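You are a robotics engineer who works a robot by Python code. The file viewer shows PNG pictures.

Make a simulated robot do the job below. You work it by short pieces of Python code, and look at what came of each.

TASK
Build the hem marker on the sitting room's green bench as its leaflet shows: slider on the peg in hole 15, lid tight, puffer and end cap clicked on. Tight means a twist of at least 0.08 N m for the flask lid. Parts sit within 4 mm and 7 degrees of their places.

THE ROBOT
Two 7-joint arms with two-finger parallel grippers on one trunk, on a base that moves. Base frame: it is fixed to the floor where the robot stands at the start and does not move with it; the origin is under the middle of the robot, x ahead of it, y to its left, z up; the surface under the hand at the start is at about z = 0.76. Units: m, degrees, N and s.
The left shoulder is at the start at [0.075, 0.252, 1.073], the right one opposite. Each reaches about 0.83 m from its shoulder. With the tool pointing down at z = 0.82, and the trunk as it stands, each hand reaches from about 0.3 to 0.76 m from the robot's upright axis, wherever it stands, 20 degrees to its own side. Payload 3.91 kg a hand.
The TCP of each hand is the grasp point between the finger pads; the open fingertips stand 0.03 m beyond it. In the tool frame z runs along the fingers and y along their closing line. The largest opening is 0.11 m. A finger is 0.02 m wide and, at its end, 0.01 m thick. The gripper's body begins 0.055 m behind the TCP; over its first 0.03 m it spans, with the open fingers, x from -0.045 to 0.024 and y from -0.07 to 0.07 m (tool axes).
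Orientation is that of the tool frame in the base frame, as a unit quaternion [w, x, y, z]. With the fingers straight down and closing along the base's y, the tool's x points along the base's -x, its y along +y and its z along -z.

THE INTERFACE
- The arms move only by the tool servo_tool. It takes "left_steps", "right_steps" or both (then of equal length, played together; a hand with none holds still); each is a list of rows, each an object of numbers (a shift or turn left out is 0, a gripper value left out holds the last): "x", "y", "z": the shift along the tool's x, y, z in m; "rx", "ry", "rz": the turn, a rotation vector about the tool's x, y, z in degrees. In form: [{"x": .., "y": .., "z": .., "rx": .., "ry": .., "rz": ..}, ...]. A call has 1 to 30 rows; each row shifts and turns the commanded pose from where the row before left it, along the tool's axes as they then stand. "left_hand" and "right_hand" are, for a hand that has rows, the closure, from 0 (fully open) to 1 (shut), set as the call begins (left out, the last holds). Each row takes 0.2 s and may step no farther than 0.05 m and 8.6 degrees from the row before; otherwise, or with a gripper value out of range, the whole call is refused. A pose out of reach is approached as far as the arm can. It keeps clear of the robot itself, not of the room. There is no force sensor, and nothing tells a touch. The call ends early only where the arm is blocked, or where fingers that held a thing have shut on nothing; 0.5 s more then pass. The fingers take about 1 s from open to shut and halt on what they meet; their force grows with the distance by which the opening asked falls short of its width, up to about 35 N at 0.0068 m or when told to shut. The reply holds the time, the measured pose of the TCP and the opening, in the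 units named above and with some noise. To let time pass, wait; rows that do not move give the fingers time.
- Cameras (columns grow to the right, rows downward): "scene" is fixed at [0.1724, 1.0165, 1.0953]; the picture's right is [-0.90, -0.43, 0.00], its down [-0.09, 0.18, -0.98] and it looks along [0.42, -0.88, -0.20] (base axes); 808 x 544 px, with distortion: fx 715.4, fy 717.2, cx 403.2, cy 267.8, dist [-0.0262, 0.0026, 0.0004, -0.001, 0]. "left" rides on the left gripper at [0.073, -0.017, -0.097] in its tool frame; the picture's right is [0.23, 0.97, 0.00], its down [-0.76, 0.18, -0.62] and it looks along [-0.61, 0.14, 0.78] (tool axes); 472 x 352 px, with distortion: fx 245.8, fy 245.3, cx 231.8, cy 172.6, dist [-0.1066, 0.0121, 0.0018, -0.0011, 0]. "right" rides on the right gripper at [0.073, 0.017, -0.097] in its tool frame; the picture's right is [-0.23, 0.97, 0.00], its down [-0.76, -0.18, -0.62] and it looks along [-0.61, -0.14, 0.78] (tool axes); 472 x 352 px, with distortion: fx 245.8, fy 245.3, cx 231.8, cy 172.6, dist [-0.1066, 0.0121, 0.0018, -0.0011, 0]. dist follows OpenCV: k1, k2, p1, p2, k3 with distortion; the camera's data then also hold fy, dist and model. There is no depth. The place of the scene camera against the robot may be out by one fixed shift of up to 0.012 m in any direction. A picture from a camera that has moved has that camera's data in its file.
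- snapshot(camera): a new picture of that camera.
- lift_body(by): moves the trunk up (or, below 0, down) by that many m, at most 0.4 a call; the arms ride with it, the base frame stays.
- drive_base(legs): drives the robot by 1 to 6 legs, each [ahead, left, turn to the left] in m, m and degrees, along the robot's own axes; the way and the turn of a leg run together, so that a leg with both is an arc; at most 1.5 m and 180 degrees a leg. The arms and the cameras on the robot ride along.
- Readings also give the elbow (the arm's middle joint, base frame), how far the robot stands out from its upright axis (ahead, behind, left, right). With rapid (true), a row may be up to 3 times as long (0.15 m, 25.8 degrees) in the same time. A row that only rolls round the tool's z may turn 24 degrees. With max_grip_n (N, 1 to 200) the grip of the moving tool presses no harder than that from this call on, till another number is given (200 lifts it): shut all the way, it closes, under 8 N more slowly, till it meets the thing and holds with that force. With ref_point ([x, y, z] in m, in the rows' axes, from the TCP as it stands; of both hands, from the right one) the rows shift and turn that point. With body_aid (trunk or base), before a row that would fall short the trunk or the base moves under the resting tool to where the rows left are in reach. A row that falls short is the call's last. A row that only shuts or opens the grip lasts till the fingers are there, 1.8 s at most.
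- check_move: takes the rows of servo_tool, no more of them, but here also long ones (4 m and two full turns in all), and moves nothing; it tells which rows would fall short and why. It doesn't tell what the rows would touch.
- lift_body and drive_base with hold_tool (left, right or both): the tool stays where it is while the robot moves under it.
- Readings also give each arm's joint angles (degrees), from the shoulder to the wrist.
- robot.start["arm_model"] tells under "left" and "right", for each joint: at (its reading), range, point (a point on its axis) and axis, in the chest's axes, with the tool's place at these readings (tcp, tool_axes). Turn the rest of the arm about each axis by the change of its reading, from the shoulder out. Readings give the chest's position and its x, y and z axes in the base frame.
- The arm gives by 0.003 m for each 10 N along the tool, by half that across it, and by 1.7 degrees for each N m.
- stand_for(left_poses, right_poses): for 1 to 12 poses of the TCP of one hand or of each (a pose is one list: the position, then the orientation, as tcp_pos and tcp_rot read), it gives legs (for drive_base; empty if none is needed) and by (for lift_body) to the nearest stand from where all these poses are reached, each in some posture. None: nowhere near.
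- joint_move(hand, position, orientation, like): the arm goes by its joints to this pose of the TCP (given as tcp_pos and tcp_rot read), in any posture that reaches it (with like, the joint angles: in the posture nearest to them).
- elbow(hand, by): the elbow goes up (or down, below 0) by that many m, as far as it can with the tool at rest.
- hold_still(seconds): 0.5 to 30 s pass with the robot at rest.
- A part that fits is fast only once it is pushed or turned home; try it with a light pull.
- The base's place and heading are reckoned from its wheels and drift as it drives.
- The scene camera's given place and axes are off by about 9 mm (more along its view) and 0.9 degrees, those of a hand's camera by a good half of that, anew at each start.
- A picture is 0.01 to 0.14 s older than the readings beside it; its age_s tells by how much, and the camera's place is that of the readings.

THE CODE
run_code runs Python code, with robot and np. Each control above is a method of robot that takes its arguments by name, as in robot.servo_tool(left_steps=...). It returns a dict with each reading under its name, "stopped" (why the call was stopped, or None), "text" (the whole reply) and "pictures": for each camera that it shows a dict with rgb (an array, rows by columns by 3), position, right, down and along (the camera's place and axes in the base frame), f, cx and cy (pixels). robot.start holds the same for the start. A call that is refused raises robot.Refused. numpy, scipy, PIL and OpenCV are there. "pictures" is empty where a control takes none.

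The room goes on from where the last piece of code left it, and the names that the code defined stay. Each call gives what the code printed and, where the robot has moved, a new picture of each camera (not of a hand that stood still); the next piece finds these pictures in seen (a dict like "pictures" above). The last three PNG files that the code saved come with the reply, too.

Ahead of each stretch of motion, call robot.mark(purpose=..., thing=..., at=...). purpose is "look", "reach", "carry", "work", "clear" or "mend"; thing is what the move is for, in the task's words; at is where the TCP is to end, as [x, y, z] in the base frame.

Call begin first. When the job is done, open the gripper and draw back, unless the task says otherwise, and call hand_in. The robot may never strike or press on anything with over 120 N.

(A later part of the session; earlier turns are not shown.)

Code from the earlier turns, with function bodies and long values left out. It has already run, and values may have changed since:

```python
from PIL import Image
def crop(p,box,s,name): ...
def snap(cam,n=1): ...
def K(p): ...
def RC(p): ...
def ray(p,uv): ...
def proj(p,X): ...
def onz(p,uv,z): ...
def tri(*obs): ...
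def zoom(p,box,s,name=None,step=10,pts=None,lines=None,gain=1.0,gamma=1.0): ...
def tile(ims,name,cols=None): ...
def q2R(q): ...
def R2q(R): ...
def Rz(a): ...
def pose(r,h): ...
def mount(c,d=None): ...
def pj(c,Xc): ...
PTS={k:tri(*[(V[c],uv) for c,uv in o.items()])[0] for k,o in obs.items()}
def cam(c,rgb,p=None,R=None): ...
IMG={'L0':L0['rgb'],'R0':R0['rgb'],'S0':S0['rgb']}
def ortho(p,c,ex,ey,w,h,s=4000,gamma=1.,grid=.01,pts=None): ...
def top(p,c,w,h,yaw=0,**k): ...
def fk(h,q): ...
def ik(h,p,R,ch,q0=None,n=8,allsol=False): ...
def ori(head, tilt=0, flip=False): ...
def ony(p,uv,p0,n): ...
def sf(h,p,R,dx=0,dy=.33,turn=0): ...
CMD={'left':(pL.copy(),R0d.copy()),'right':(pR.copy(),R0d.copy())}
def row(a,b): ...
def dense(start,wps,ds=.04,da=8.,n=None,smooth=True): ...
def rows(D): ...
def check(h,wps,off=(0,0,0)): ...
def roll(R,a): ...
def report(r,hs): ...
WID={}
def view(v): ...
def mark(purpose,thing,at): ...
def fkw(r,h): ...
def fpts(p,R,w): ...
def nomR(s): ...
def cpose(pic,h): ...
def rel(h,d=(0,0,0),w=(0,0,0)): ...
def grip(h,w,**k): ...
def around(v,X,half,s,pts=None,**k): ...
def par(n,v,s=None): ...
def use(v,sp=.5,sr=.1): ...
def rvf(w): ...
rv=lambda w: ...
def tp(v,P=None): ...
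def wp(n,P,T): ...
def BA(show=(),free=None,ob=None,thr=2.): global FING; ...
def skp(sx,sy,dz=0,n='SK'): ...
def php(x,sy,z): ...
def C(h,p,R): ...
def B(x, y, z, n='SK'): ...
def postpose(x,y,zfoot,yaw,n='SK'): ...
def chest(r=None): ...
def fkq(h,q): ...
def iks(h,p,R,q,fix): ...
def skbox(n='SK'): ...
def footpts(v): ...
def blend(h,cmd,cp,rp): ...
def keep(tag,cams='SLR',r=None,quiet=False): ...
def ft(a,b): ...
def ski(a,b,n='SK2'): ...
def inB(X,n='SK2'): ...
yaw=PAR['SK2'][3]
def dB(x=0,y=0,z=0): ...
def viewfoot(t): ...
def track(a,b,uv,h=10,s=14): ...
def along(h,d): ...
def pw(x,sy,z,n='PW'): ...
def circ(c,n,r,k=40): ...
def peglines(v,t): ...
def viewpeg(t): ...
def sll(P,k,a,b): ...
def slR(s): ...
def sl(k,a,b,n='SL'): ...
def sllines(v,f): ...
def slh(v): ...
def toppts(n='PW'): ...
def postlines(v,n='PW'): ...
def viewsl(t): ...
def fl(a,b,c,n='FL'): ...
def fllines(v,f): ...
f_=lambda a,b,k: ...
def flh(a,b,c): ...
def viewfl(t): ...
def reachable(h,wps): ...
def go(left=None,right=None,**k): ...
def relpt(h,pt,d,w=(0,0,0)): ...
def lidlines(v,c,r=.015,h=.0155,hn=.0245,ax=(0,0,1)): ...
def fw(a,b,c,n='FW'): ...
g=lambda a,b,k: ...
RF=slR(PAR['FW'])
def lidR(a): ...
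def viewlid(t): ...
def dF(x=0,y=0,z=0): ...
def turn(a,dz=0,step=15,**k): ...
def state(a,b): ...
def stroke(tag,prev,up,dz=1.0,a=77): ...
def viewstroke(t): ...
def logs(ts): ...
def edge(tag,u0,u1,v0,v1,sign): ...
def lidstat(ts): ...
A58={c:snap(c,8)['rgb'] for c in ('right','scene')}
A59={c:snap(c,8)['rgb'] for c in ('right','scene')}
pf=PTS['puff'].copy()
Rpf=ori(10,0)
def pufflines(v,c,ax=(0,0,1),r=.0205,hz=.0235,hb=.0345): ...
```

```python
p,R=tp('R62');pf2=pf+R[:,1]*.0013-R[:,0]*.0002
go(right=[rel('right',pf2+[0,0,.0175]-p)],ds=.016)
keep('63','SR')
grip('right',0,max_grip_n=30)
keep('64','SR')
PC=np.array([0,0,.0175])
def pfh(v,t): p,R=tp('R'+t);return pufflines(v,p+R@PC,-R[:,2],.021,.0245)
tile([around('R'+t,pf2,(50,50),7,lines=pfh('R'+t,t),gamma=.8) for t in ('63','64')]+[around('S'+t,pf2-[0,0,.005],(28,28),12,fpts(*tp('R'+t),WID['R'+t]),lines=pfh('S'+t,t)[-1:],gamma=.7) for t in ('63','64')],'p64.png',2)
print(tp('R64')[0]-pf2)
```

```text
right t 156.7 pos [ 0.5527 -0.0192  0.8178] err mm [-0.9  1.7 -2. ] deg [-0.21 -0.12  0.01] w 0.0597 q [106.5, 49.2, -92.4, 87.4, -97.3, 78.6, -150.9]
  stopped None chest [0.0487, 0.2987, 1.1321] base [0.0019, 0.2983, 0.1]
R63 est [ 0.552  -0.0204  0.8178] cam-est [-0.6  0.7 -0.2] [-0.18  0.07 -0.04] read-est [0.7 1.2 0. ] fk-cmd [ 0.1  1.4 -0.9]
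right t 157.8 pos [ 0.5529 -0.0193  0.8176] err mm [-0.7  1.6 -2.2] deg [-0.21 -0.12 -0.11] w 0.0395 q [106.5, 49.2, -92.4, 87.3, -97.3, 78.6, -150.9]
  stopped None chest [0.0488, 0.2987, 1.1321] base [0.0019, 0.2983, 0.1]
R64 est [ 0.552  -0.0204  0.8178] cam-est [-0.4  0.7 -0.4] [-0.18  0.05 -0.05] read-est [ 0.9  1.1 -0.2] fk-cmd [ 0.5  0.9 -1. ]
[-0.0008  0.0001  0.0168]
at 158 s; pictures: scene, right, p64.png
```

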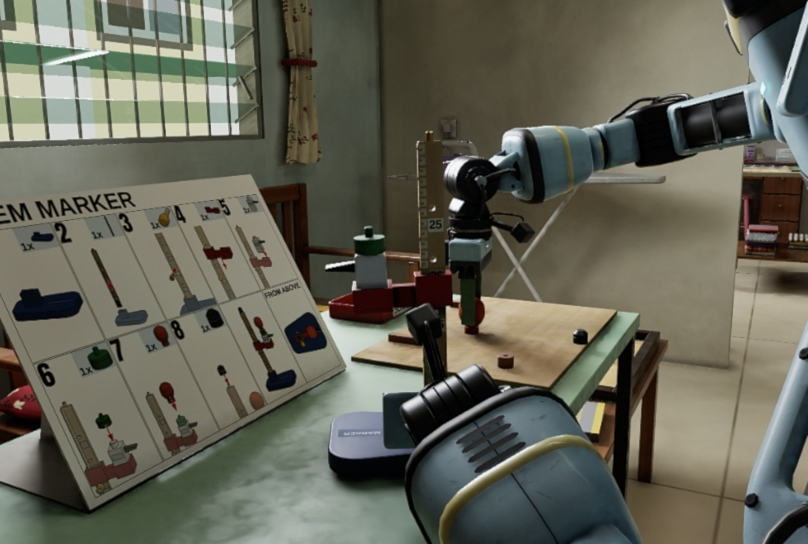

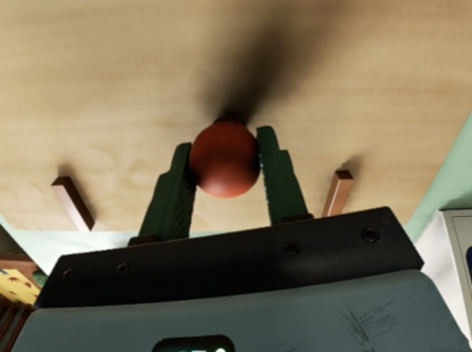

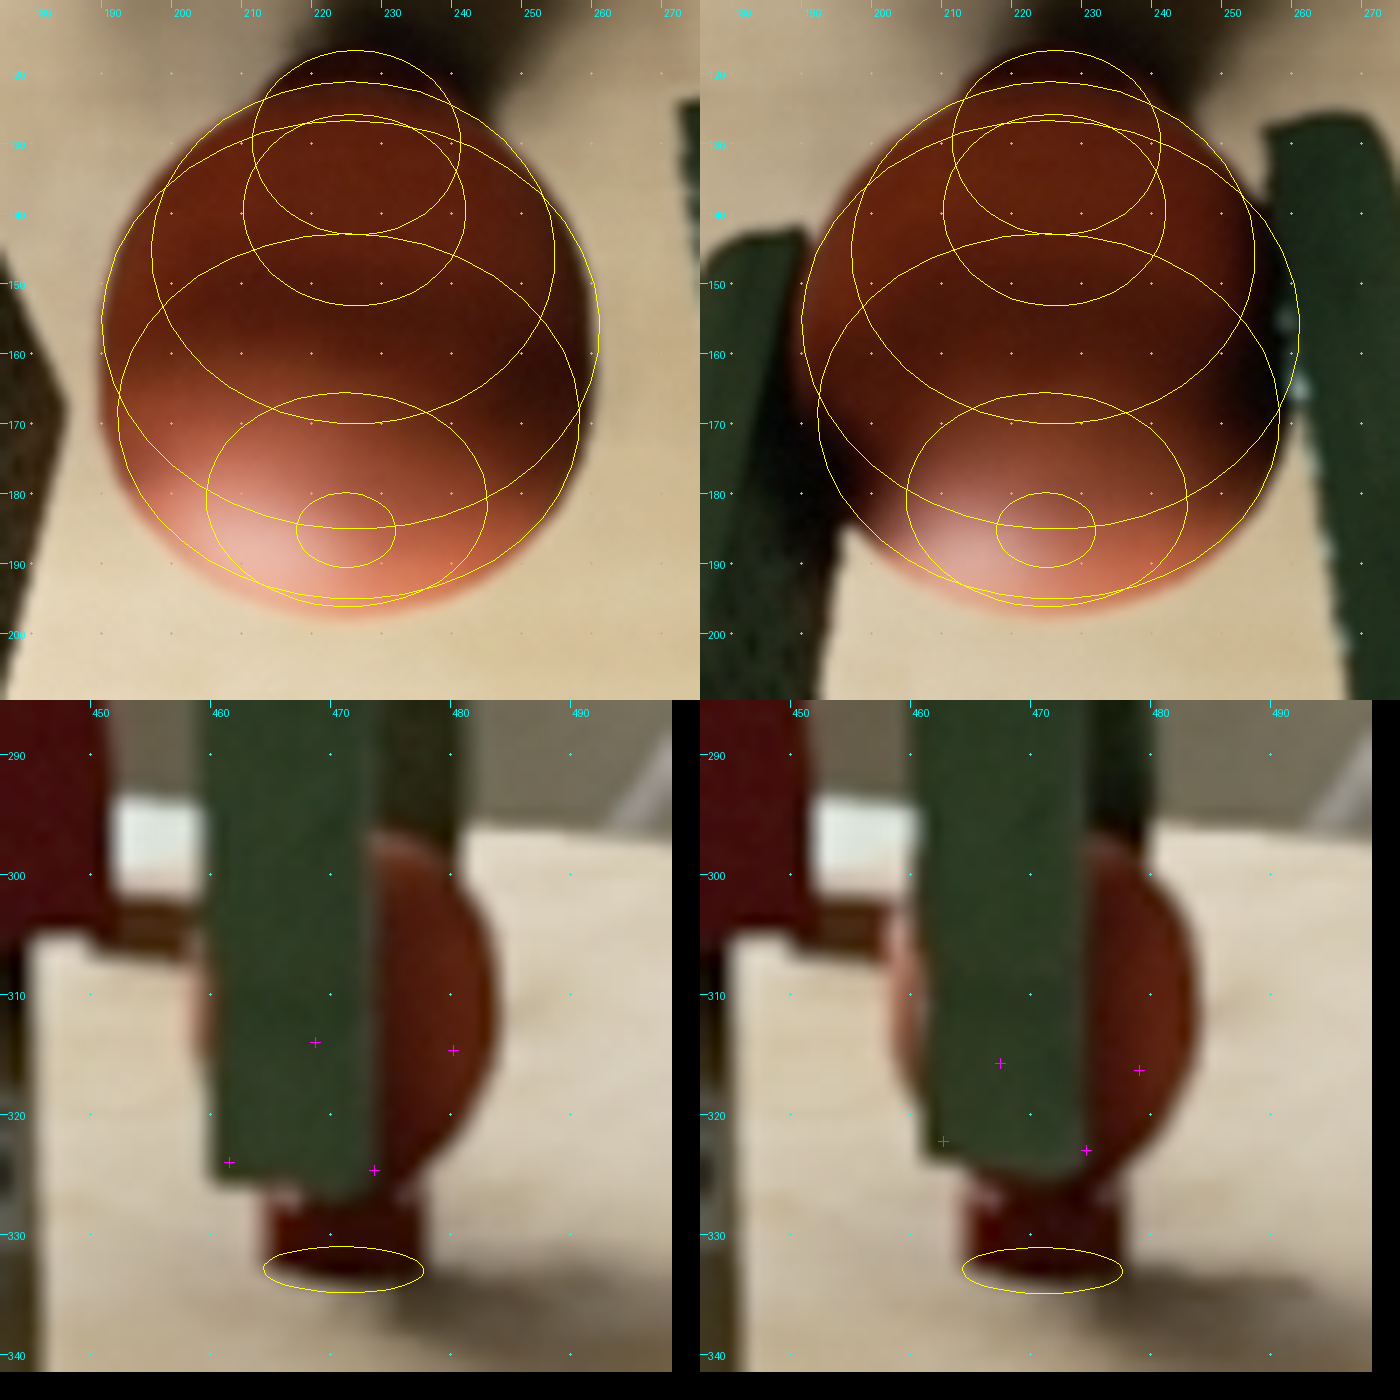

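```python
print([k for k in IMG if k[1:3] in ('58','59','60','61','62','63','64')])
nip=np.array([.5036,.3965,.991])
ims=[around('S64',nip,(70,60),6,pts=[nip]),around('R61',nip,(70,60),6,pts=[nip])]
tile(ims,'n1.png')
Image.fromarray(IMG['S64']).resize((1616,1088)).save('n1s.png')
tile([Image.fromarray(IMG[k]).resize((708,528)) for k in ['R61','R62','R64','L64']],'n1r.png',2)
```

```text
['S58o', 'L58o', 'R58o', 'S58c', 'L58c', 'R58c', 'S58', 'L58', 'R58', 'S59o', 'L59o', 'R59o', 'S59c', 'L59c', 'R59c', 'S59', 'L59', 'R59', 'S60c', 'L60c', 'R60c', 'S60', 'L60', 'R60', 'S61', 'L61', 'R61', 'S62', 'L62', 'R62', 'S63', 'R63', 'S64', 'R64']
Traceback (most recent call last):
  File "code87", line 6, in <module>
    tile([Image.fromarray(IMG[k]).resize((708,528)) for k in ['R61','R62','R64','L64']],'n1r.png',2)
                          ~~~^^^
KeyError: 'L64'
at 158 s; pictures: n1.png, n1s.png
```

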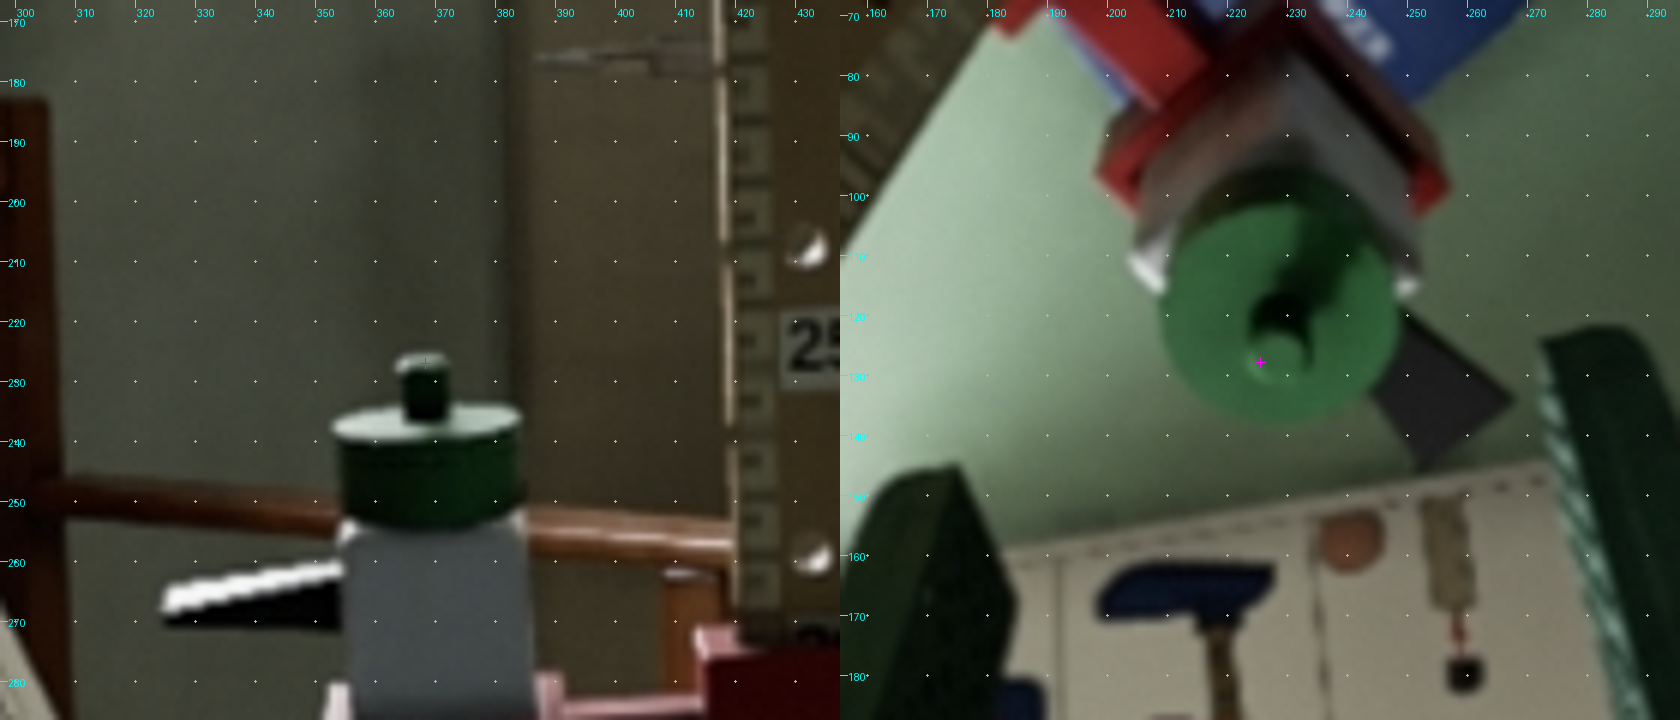

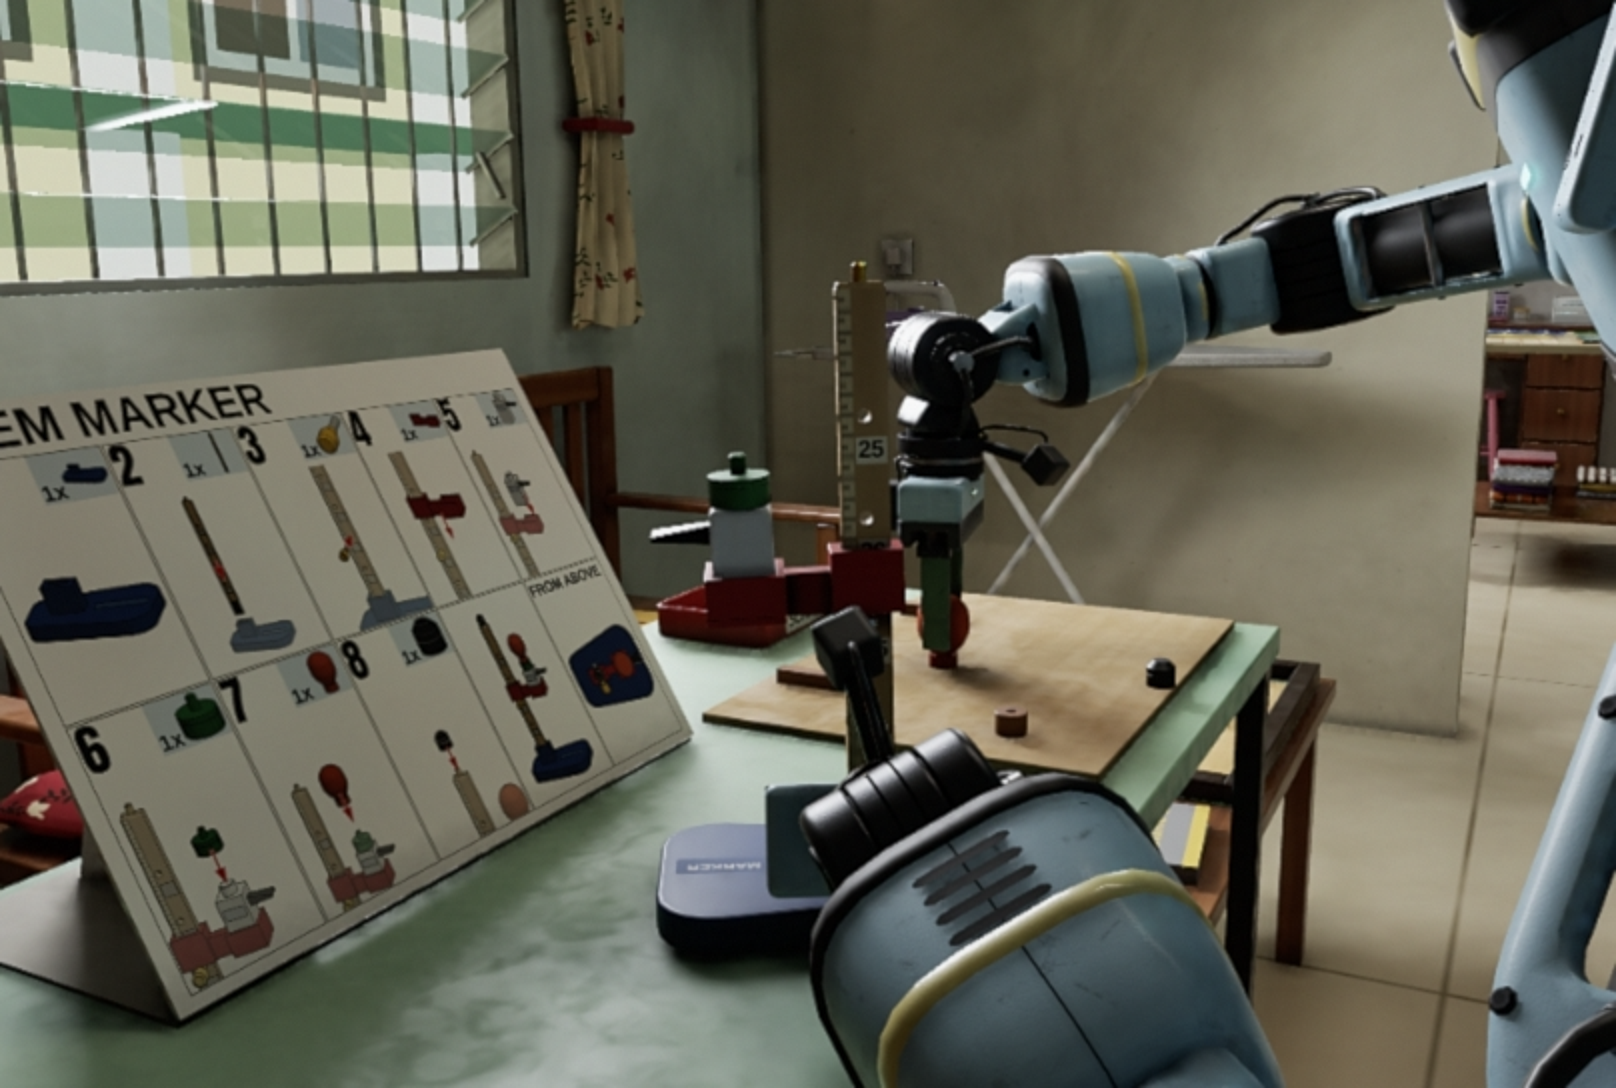

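```python
X,e=tri((view('S64'),(367.8,226.8)),(view('R61'),(228.3,126.8)));print(X,e)
X2,e=tri((view('S64'),(368.5,236.7)),(view('R61'),(228.7,119.2)));print(X2,e)
print(tp('R61'));print(tp('R60'))
print(track('S61','S64',(368,240),(18,16)))
nip=X
Rn=lidR(0);PB=np.array([0,0,.0505])
tgt=nip+RF[:,2]*.022-Rn@PB
w=[rel('right',(0,0,.06)),(np.array([.545,.10,1.02]),ori(16,0)),(np.array([.528,.30,1.075]),ori(25,0)),C('right',tgt+[0,0,.008],Rn),C('right',tgt,Rn)]
print(tgt,reachable('right',w+[C('right',tgt-RF[:,2]*.045,Rn)]))
```

```text
[0.503  0.3988 0.9916] [array([0.1, 0. ]), array([0.1, 0.1])]
[0.5019 0.3993 0.982 ] [array([0.4, 0.1]), array([0.3, 0.5])]
(array([0.5054, 0.398 , 1.0464]), array([[-0.9996,  0.0035, -0.0272],
       [ 0.0039,  0.9999, -0.0146],
       [ 0.0272, -0.0147, -0.9995]]))
(array([0.5047, 0.397 , 1.0013]), array([[-0.929 ,  0.3691, -0.0281],
       [ 0.3697,  0.929 , -0.0196],
       [ 0.0188, -0.0286, -0.9994]]))
(array([-0.0359, -0.0712]), 0.9822891354560852)
[0.5049 0.3998 1.064 ] (True, 'every row is in reach')
at 158 s; pictures: scene
```

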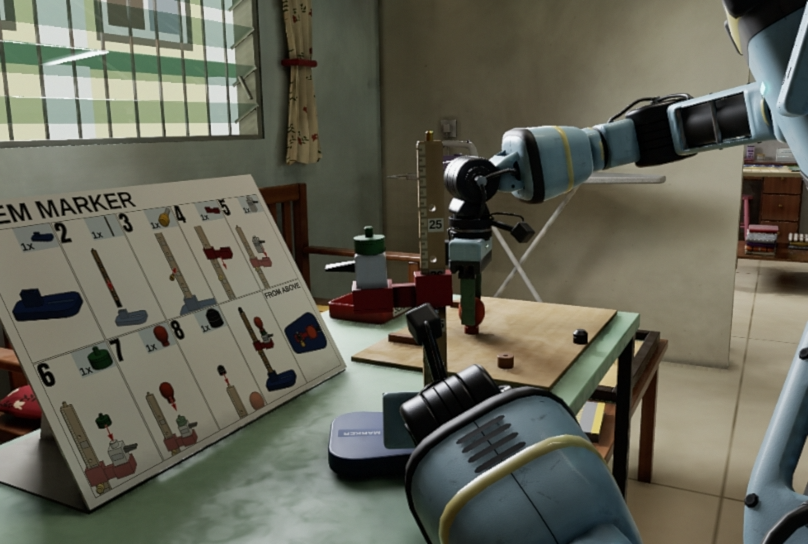

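```python
print(inB(nip))
RF2=rv(Rz(yaw)@np.array([-.7,0,0]))@RF
Rn=RF2@ori(0,0)
tgt=nip+RF2[:,2]*.022-Rn@PB
mark('carry','puffer',tgt)
go(right=[rel('right',(0,0,.05)),(np.array([.545,.10,1.02]),ori(16,0)),(np.array([.528,.30,1.078]),ori(25,0)),C('right',tgt+[0,0,.008],Rn),C('right',tgt,Rn)])
keep('65','SLR')
def pv(t,name):
    p,R=tp('R'+t);c=p+R@PC;b=p+R@PB
    print('bottom',b,'rel nip (F)',(RF2.T@(b-nip)*1e3).round(2))
    tile([around('S'+t,nip+[0,0,.02],(60,60),7,pts=[nip,b]),around('R'+t,nip,(70,70),6,pts=[nip,b],gamma=.7)],name)
pv('65','p65.png')
```

```text
[ 65.03   3.08 177.39]
right t 161.3 pos [0.5052 0.3998 1.0649] err mm [-0.8 -1.2 -0.9] deg [ 0.01 -0.1  -0.02] w 0.0395 q [130.5, -9.3, -83.0, 60.0, -81.1, 102.0, -137.8]
  stopped None chest [0.0487, 0.2985, 1.1323] base [0.0019, 0.2983, 0.1]
L65 est [0.4388 0.383  0.8066] cam-est [-0.7  0.4 -1.9] [-0.19 -0.02 -0.32] read-est [0.1 0.6 0. ] fk-cmd [ 0.2 -0.1  0.5]
R65 est [0.5044 0.4015 1.0638] cam-est [ 0.1 -0.8  0.1] [ 0.07 -0.    0.03] read-est [ 0.8 -1.7  1.1] fk-cmd [-1.  -0.8 -0.1]
bottom [0.5038 0.3985 1.014 ] rel nip (F) [-0.12 -0.9  22.37]
at 161 s; pictures: scene, right, p65.png
```

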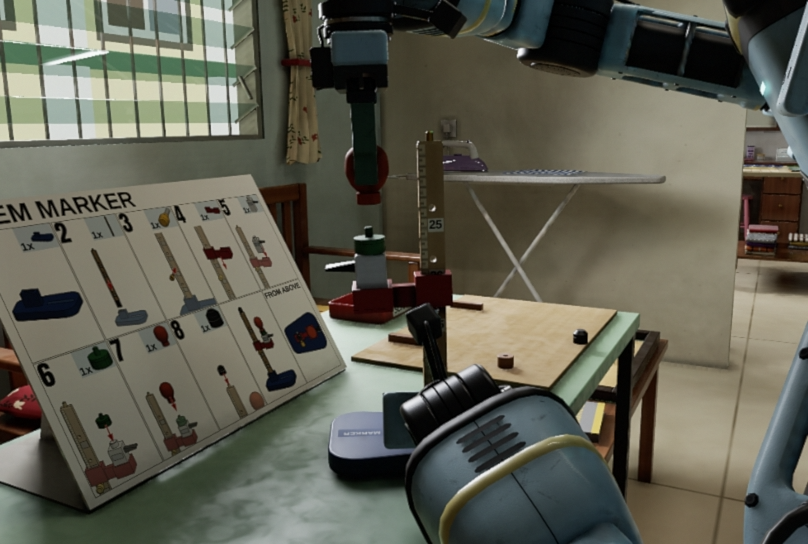

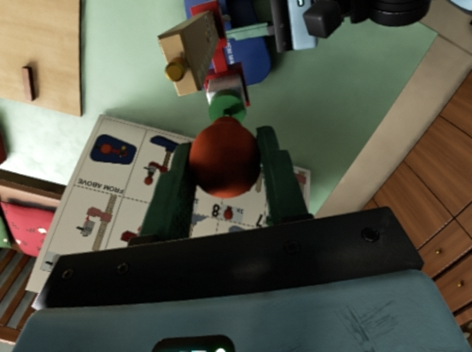

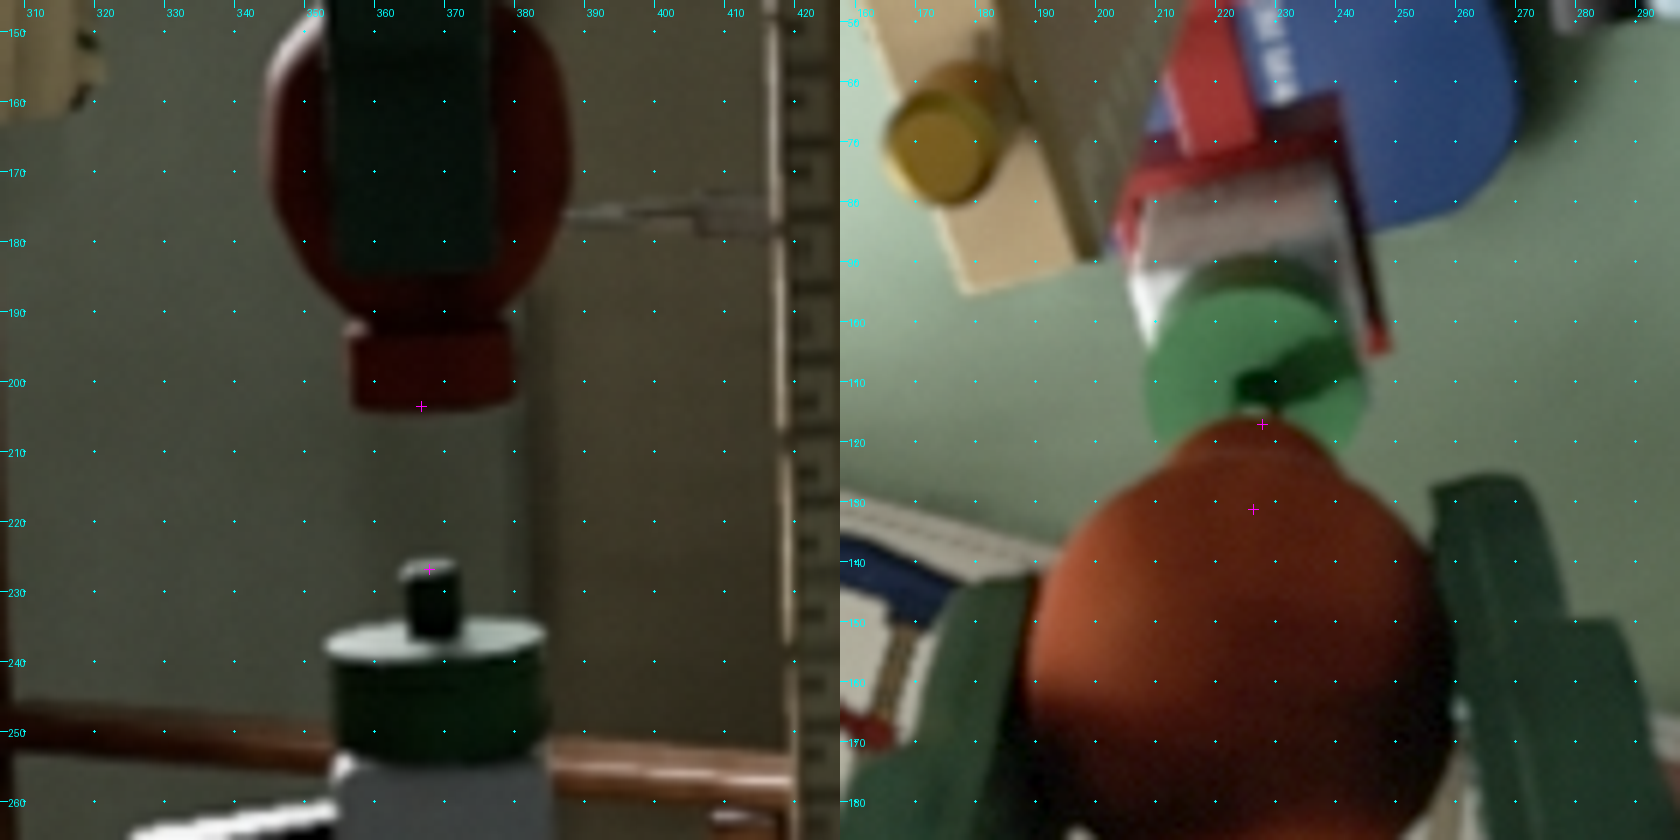

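```python
def pv2(t,name,dl=(0,0,0),dp=(0,0,0)):
    p,R=tp('R'+t);b=p+R@PB+RF2@np.array(dp)*1e-3;ax=-R[:,2];n=nip+RF2@np.array(dl)*1e-3
    print('bottom rel nip (F)',(RF2.T@(b-n)*1e3).round(2))
    ims=[]
    for v,c,h,s in (('S'+t,nip+[0,0,.008],42,10),('R'+t,nip,35,12)):
        L=lidlines(v,n-RF2[:,2]*.0245,h=.015,ax=RF2[:,2])+[proj(view(v),circ(b+ax*z,ax,.011)) for z in (0,.011)]
        ims.append(around(v,c,h,s,pts=[n,b],lines=L,gamma=.7))
    tile(ims,name)
pv2('65','p65b.png')
```

```text
bottom rel nip (F) [-0.12 -0.9  22.37]
at 161 s; pictures: p65b.png
```

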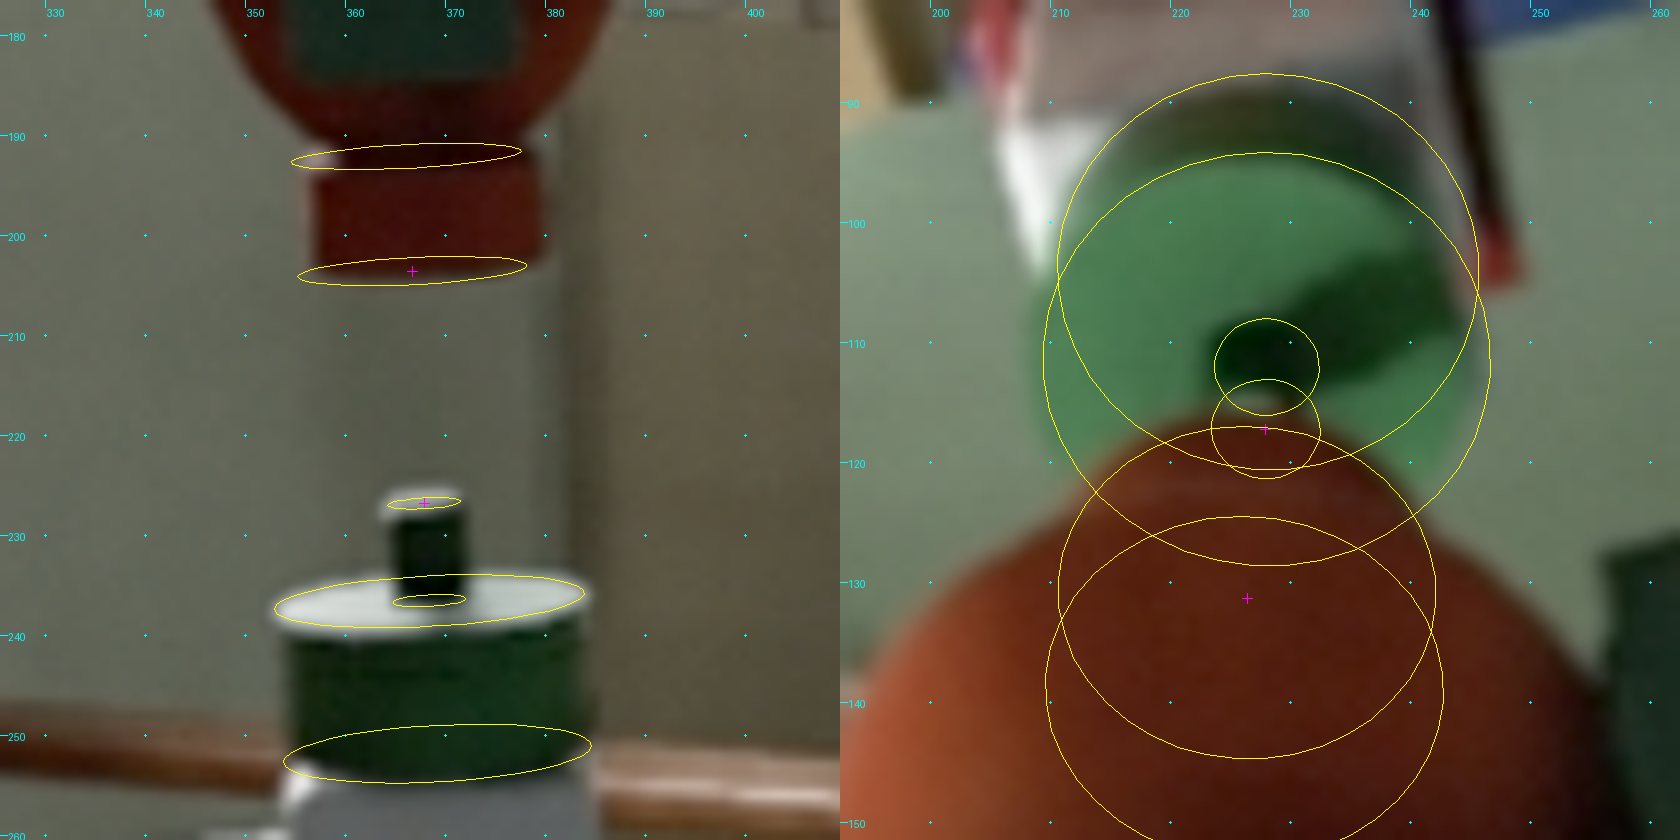

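```python
def dG(x=0,y=0,z=0): return RF2@np.array([x,y,z])*1e-3
w=rel('right',dG(1.6,.3,-19.5))
mark('carry','puffer',w[0])
go(right=[w],ds=.008)
keep('66');pv2('66','p66.png',dp=(-.7,0,0))
```

```text
right t 162.3 pos [0.5062 0.3998 1.0419] err mm [-0.7 -1.8 -4.4] deg [ 0.13 -0.07 -0.02] w 0.0395 q [128.5, -8.7, -84.1, 61.6, -82.2, 100.2, -137.2]
  stopped None chest [0.0487, 0.2986, 1.1323] base [0.0019, 0.2983, 0.1]
L66 est [0.4388 0.383  0.8066] cam-est [-0.7  0.4 -1.9] [-0.2  -0.02 -0.31] read-est [0.1 0.6 0. ] fk-cmd [ 0.2 -0.   0.5]
R66 est [0.5053 0.4021 1.0443] cam-est [ 0.3 -0.5 -2.5] [0.11 0.03 0.04] read-est [ 0.9 -2.3 -2.4] fk-cmd [-0.8 -1.3 -1.6]
bottom rel nip (F) [ 0.93 -0.67  0.76]
at 162 s; pictures: scene, right, p66.png
```

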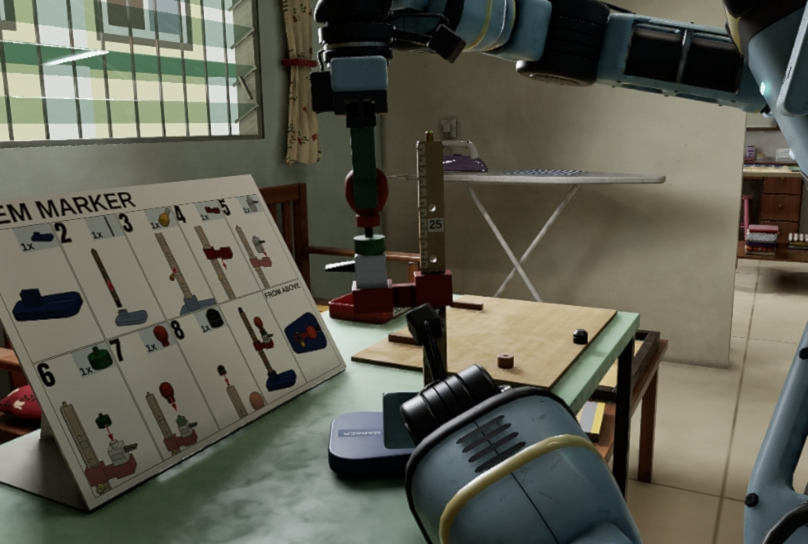

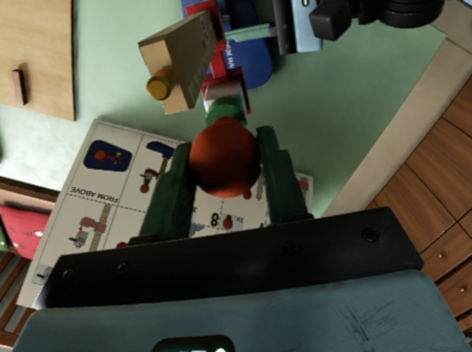

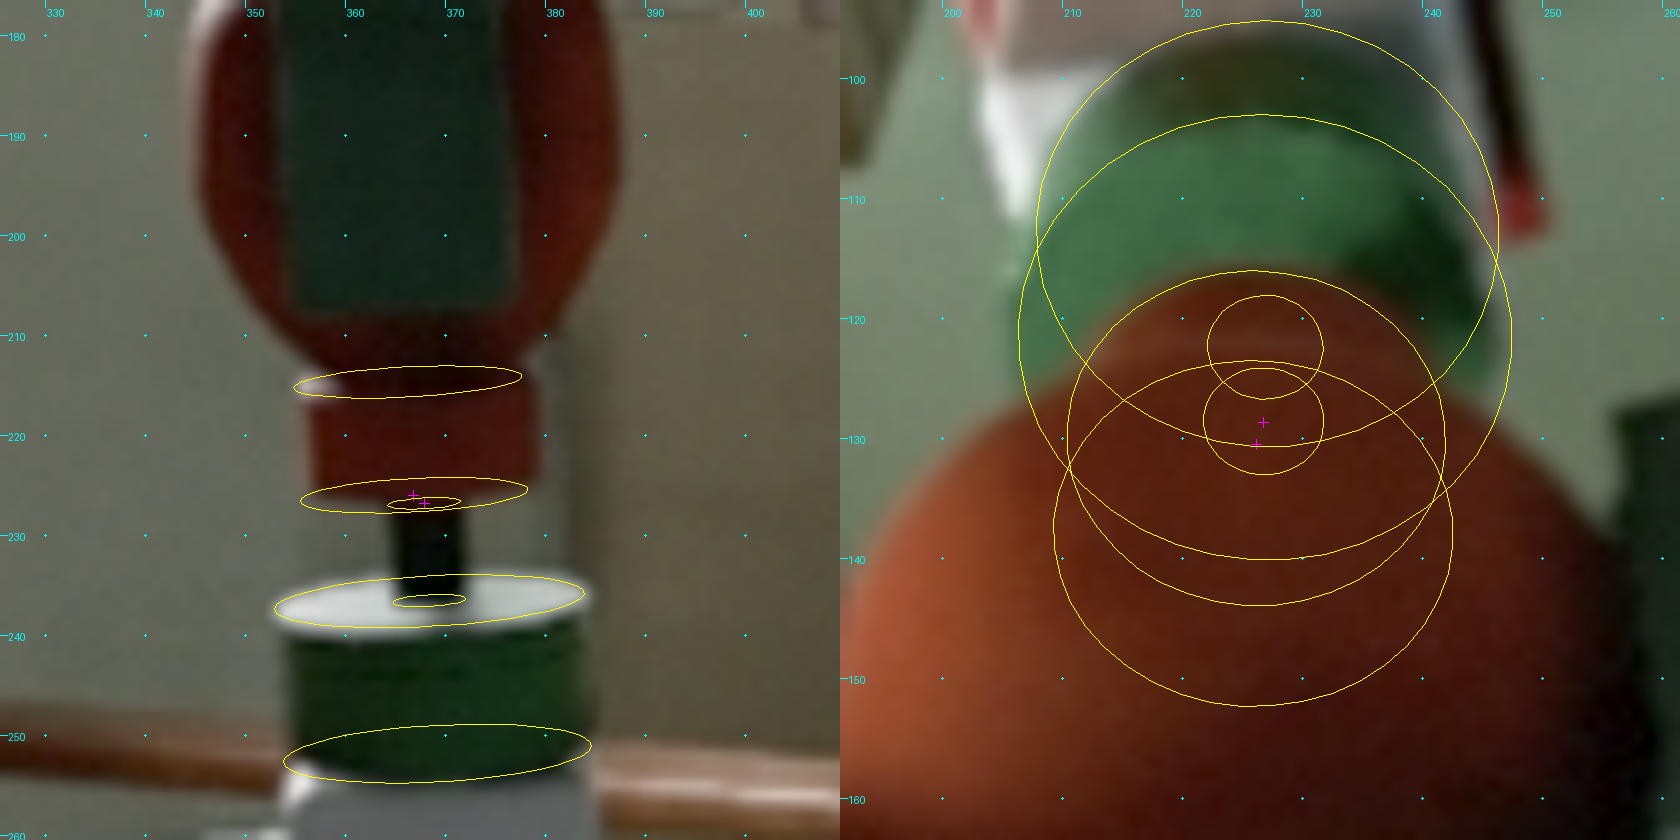

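```python
w=rel('right',dG(0.1,0,-10))
mark('work','puffer',w[0])
go(right=[w],ds=.003)
keep('67');pv2('67','p67.png',dp=(-.7,0,0));state('66','67')
print('puffer',track('S66','S67',(366,203),(24,16),20),'in hand',track('R66','R67',(224,165),(38,30)))
```

```text
right t 163.4 pos [0.5056 0.4028 1.0413] err mm [-1.2  1.4  5. ] deg [ 0.24 -0.52  0.09] w 0.0395 q [128.1, -8.8, -84.3, 61.9, -82.8, 99.7, -136.9]
  stopped None chest [0.0484, 0.2986, 1.1324] base [0.0019, 0.2984, 0.1]
L67 est [0.4388 0.383  0.8066] cam-est [-0.7  0.4 -1.9] [-0.2  -0.02 -0.3 ] read-est [0.1 0.6 0. ] fk-cmd [-0.6 -0.5  0.4]
R67 est [0.5052 0.4019 1.0343] cam-est [-1.7  0.8  3.6] [ 0.2  -0.43  0.09] read-est [0.4 0.9 7. ] fk-cmd [-0.8  0.6  4.4]
bottom rel nip (F) [ 1.17  0.98 -3.8 ]
cup [-0.498   1.8402] post [-0.7571  0.1761] nozzle [-1.3064  2.658 ] base [0.0016 0.0093] postL [-0.4343  0.2268]
puffer (array([-1.041 ,  3.4695]), 0.9671159386634827) in hand (array([-0.2278,  0.0423]), 0.9890916347503662)
at 163 s; pictures: scene, right, p67.png
```

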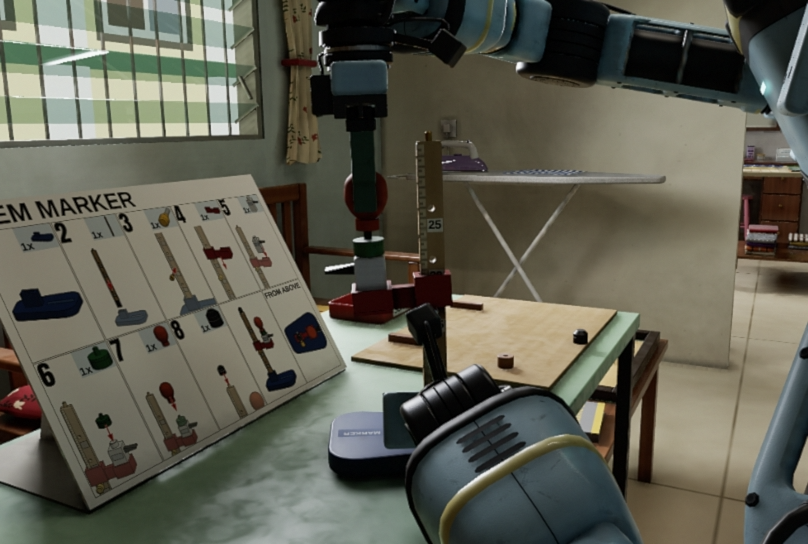

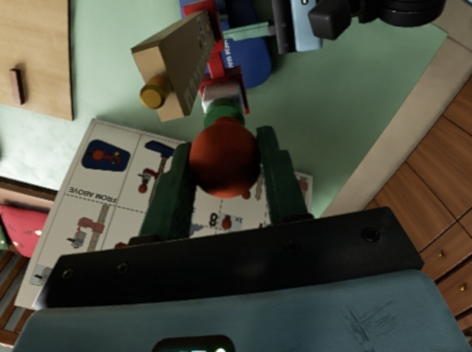

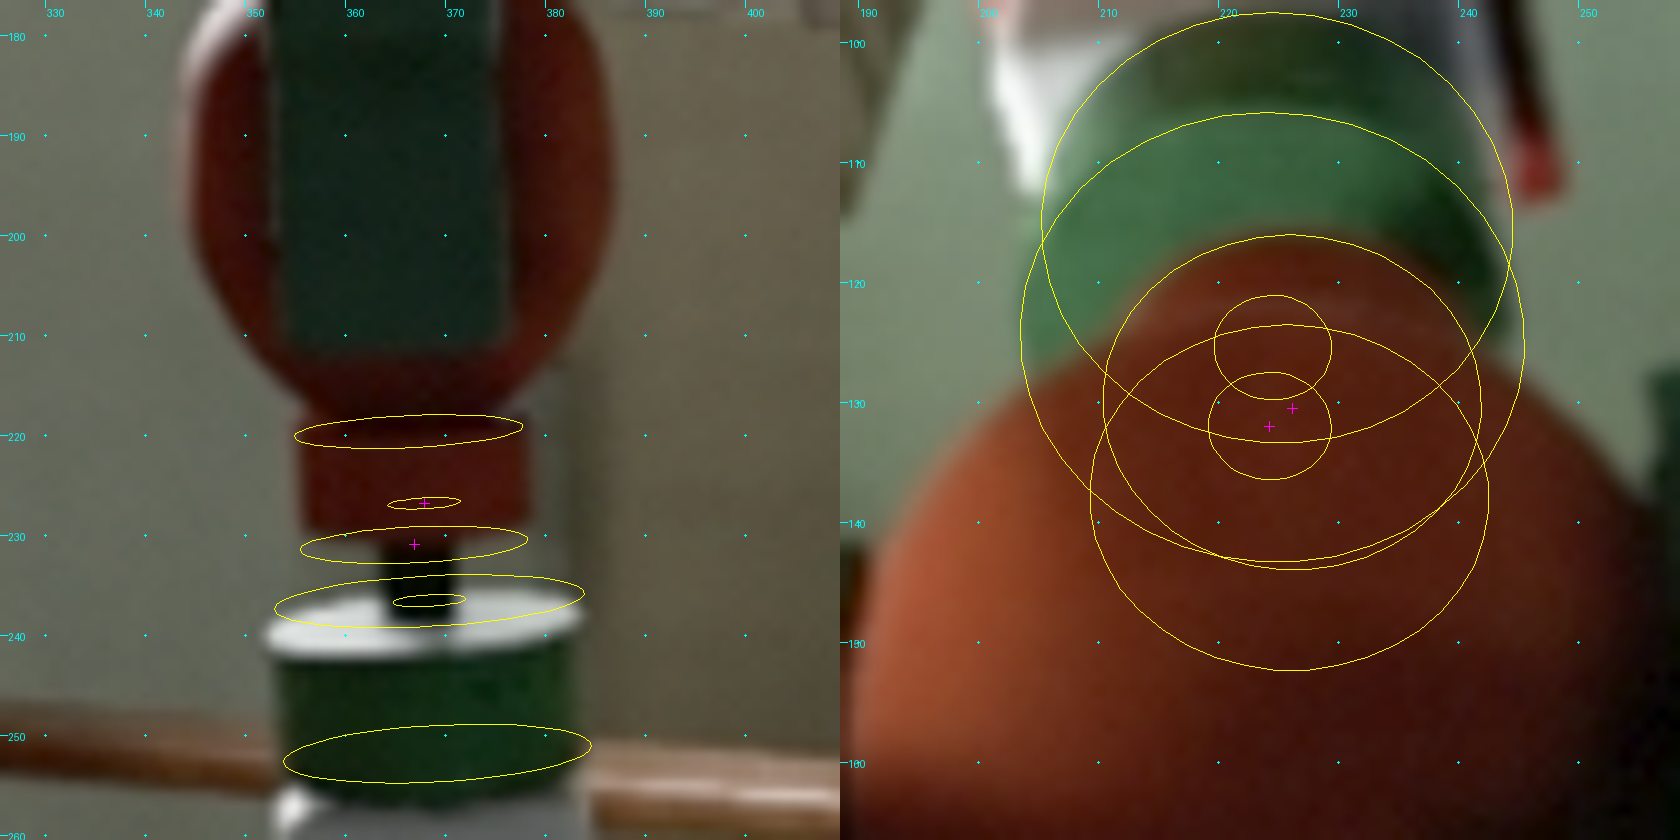

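```python
def pv3(ts,name,offs=None,gap=.01):
    ims=[]
    for i,t in enumerate(ts):
        v='R'+t;p,R=tp(v);b=p+R@(PB+[.0007,0,0]);ax=-R[:,2]
        o=np.zeros(3) if offs is None else np.array(offs[i])*1e-3
        c=b-ax*gap+RF2@o
        L=[proj(view(v),circ(c-ax*z,ax,.015)) for z in (0,.0145)]+[proj(view(v),circ(b+ax*z,ax,.011)) for z in (0,)]
        ims.append(zoom(view(v),(196,88,256,138),14,lines=L,gamma=.6))
        ims.append(zoom(view(v),(196,88,256,138),14,gamma=.6))
    tile(ims,name,2)
pv3(['66','67'],'q67.png')
Image.fromarray(IMG['L67']).resize((944,704)).save('l67.png')
```

```text
at 163 s; pictures: q67.png, l67.png
```

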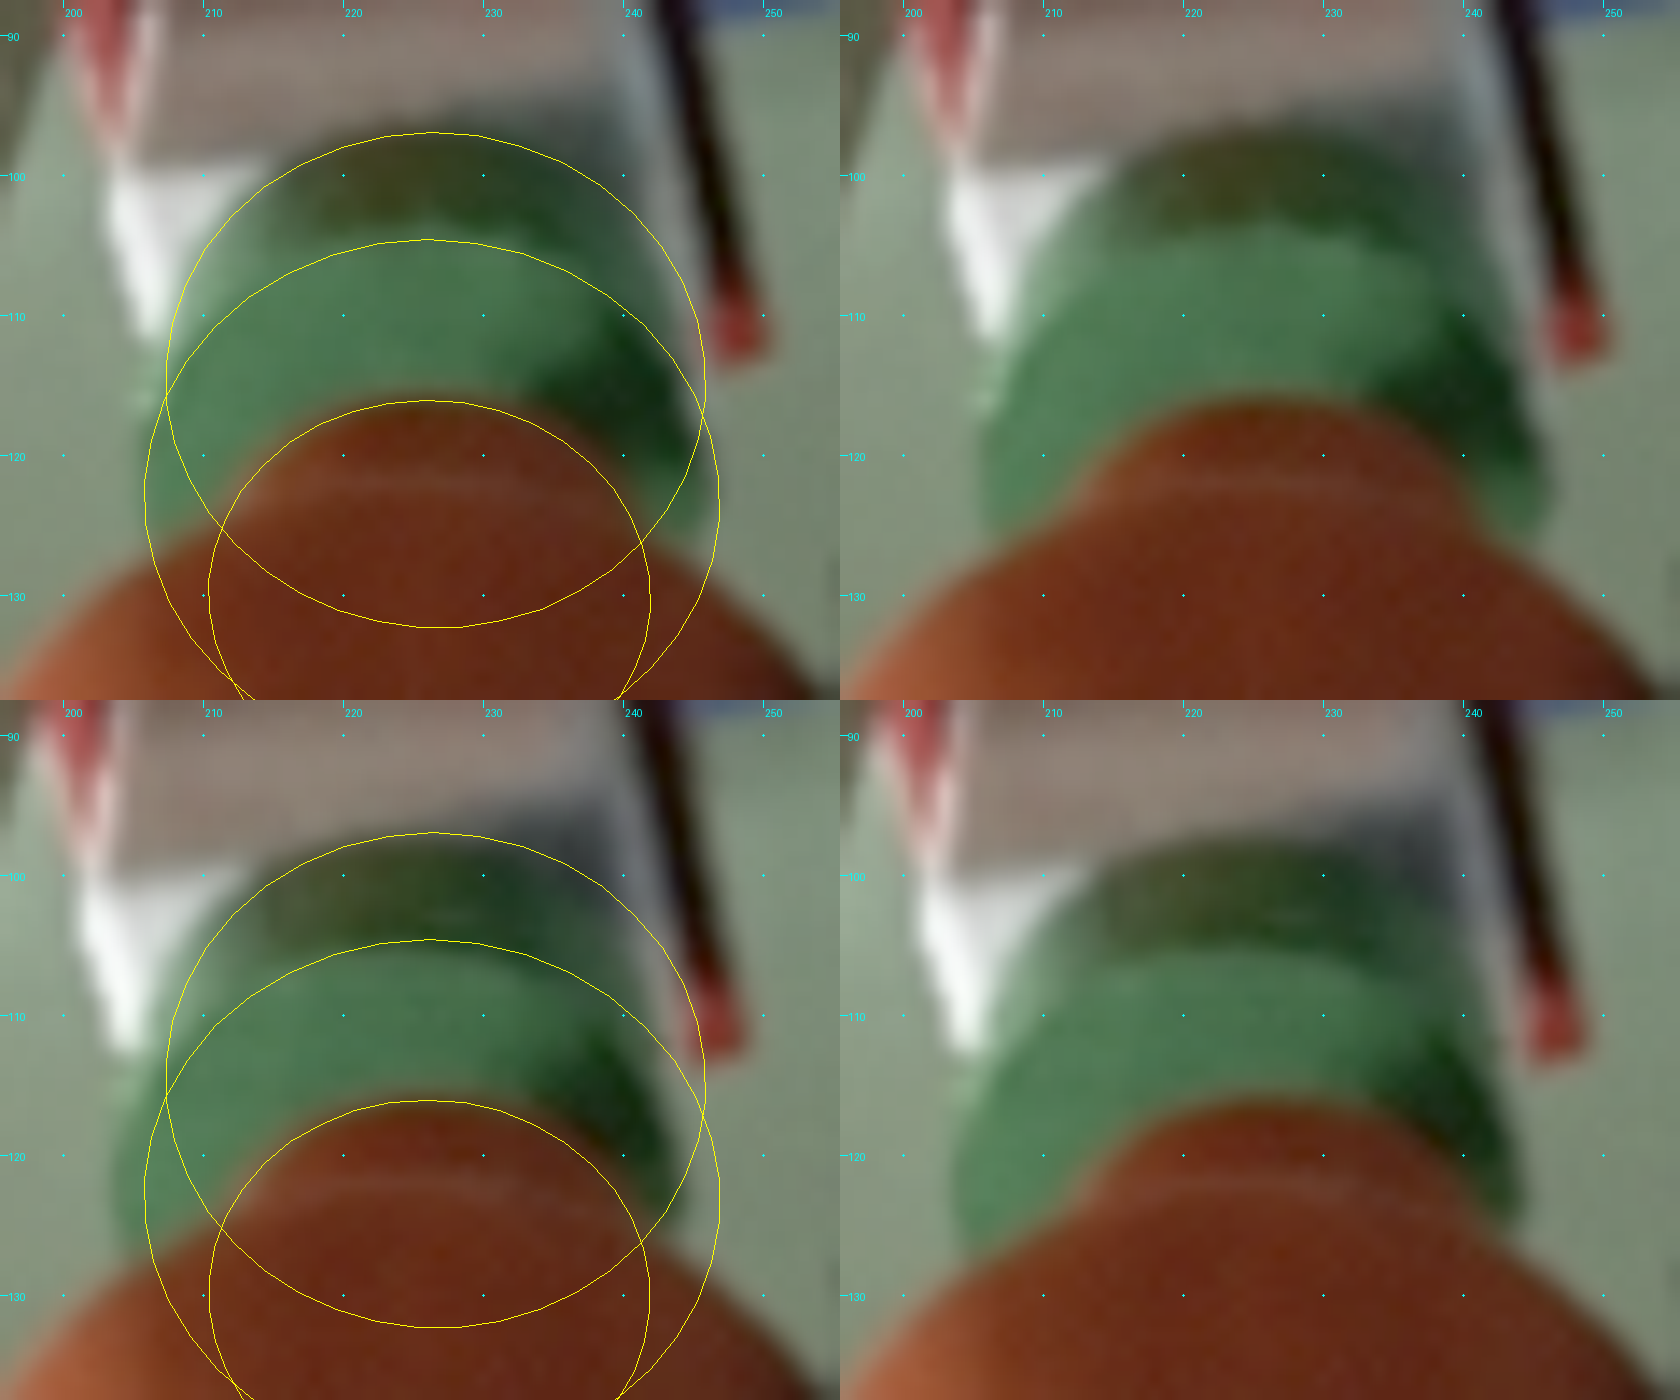

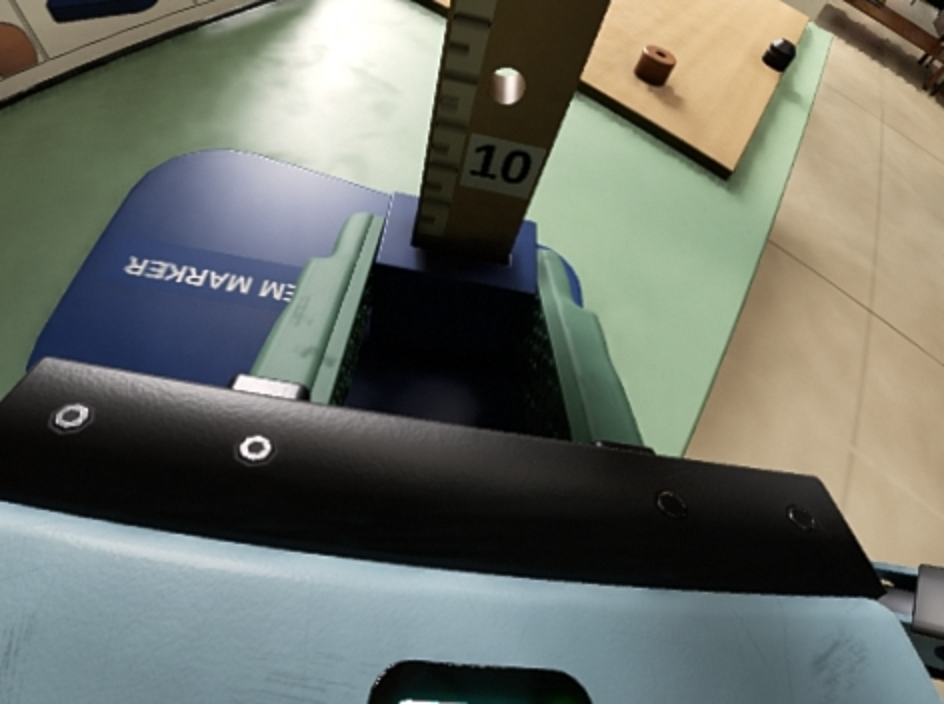

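```python
w=rel('right',dG(0,-1.2,7.5))
mark('mend','puffer',w[0])
go(right=[rel('right',dG(0,-.2,5)),w],ds=.002)
keep('68');pv2('68','p68.png',dp=(-.7,0,0));state('66','68')
print('puffer',track('S66','S68',(366,203),(24,16),20),'in hand',track('R66','R68',(224,165),(38,30)),'lid in R',track('R66','R68',(225,102),(24,11)))
pv3(['66','68'],'q68.png')
```

```text
right t 164.5 pos [0.507  0.4017 1.0422] err mm [-0.5  1.2 -1.6] deg [ 0.13 -0.07  0.09] w 0.0395 q [128.3, -8.9, -84.2, 61.3, -82.4, 100.1, -137.4]
  stopped None chest [0.0487, 0.2986, 1.1322] base [0.0018, 0.2983, 0.1]
L68 est [0.4388 0.383  0.8066] cam-est [-0.7  0.5 -2. ] [-0.21 -0.03 -0.3 ] read-est [0.1 0.6 0. ] fk-cmd [ 0.2 -0.   0.3]
R68 est [0.5059 0.401  1.0418] cam-est [ 1.   0.9 -1.1] [0.08 0.09 0.14] read-est [1.1 0.7 0.4] fk-cmd [-0.7  0.6 -1.3]
bottom rel nip (F) [ 1.96 -0.68 -0.23]
cup [-0.2327  0.1375] post [-0.5547 -0.0651] nozzle [-0.9583  0.9333] base [0.0104 0.0089] postL [-0.284  -0.4975]
puffer (array([-1.0582,  1.5211]), 0.9861688017845154) in hand (array([-0.0365, -0.0053]), 0.9979857802391052) lid in R (array([-1.2468,  0.7885]), 0.9785946607589722)
at 164 s; pictures: scene, p68.png, q68.png
```

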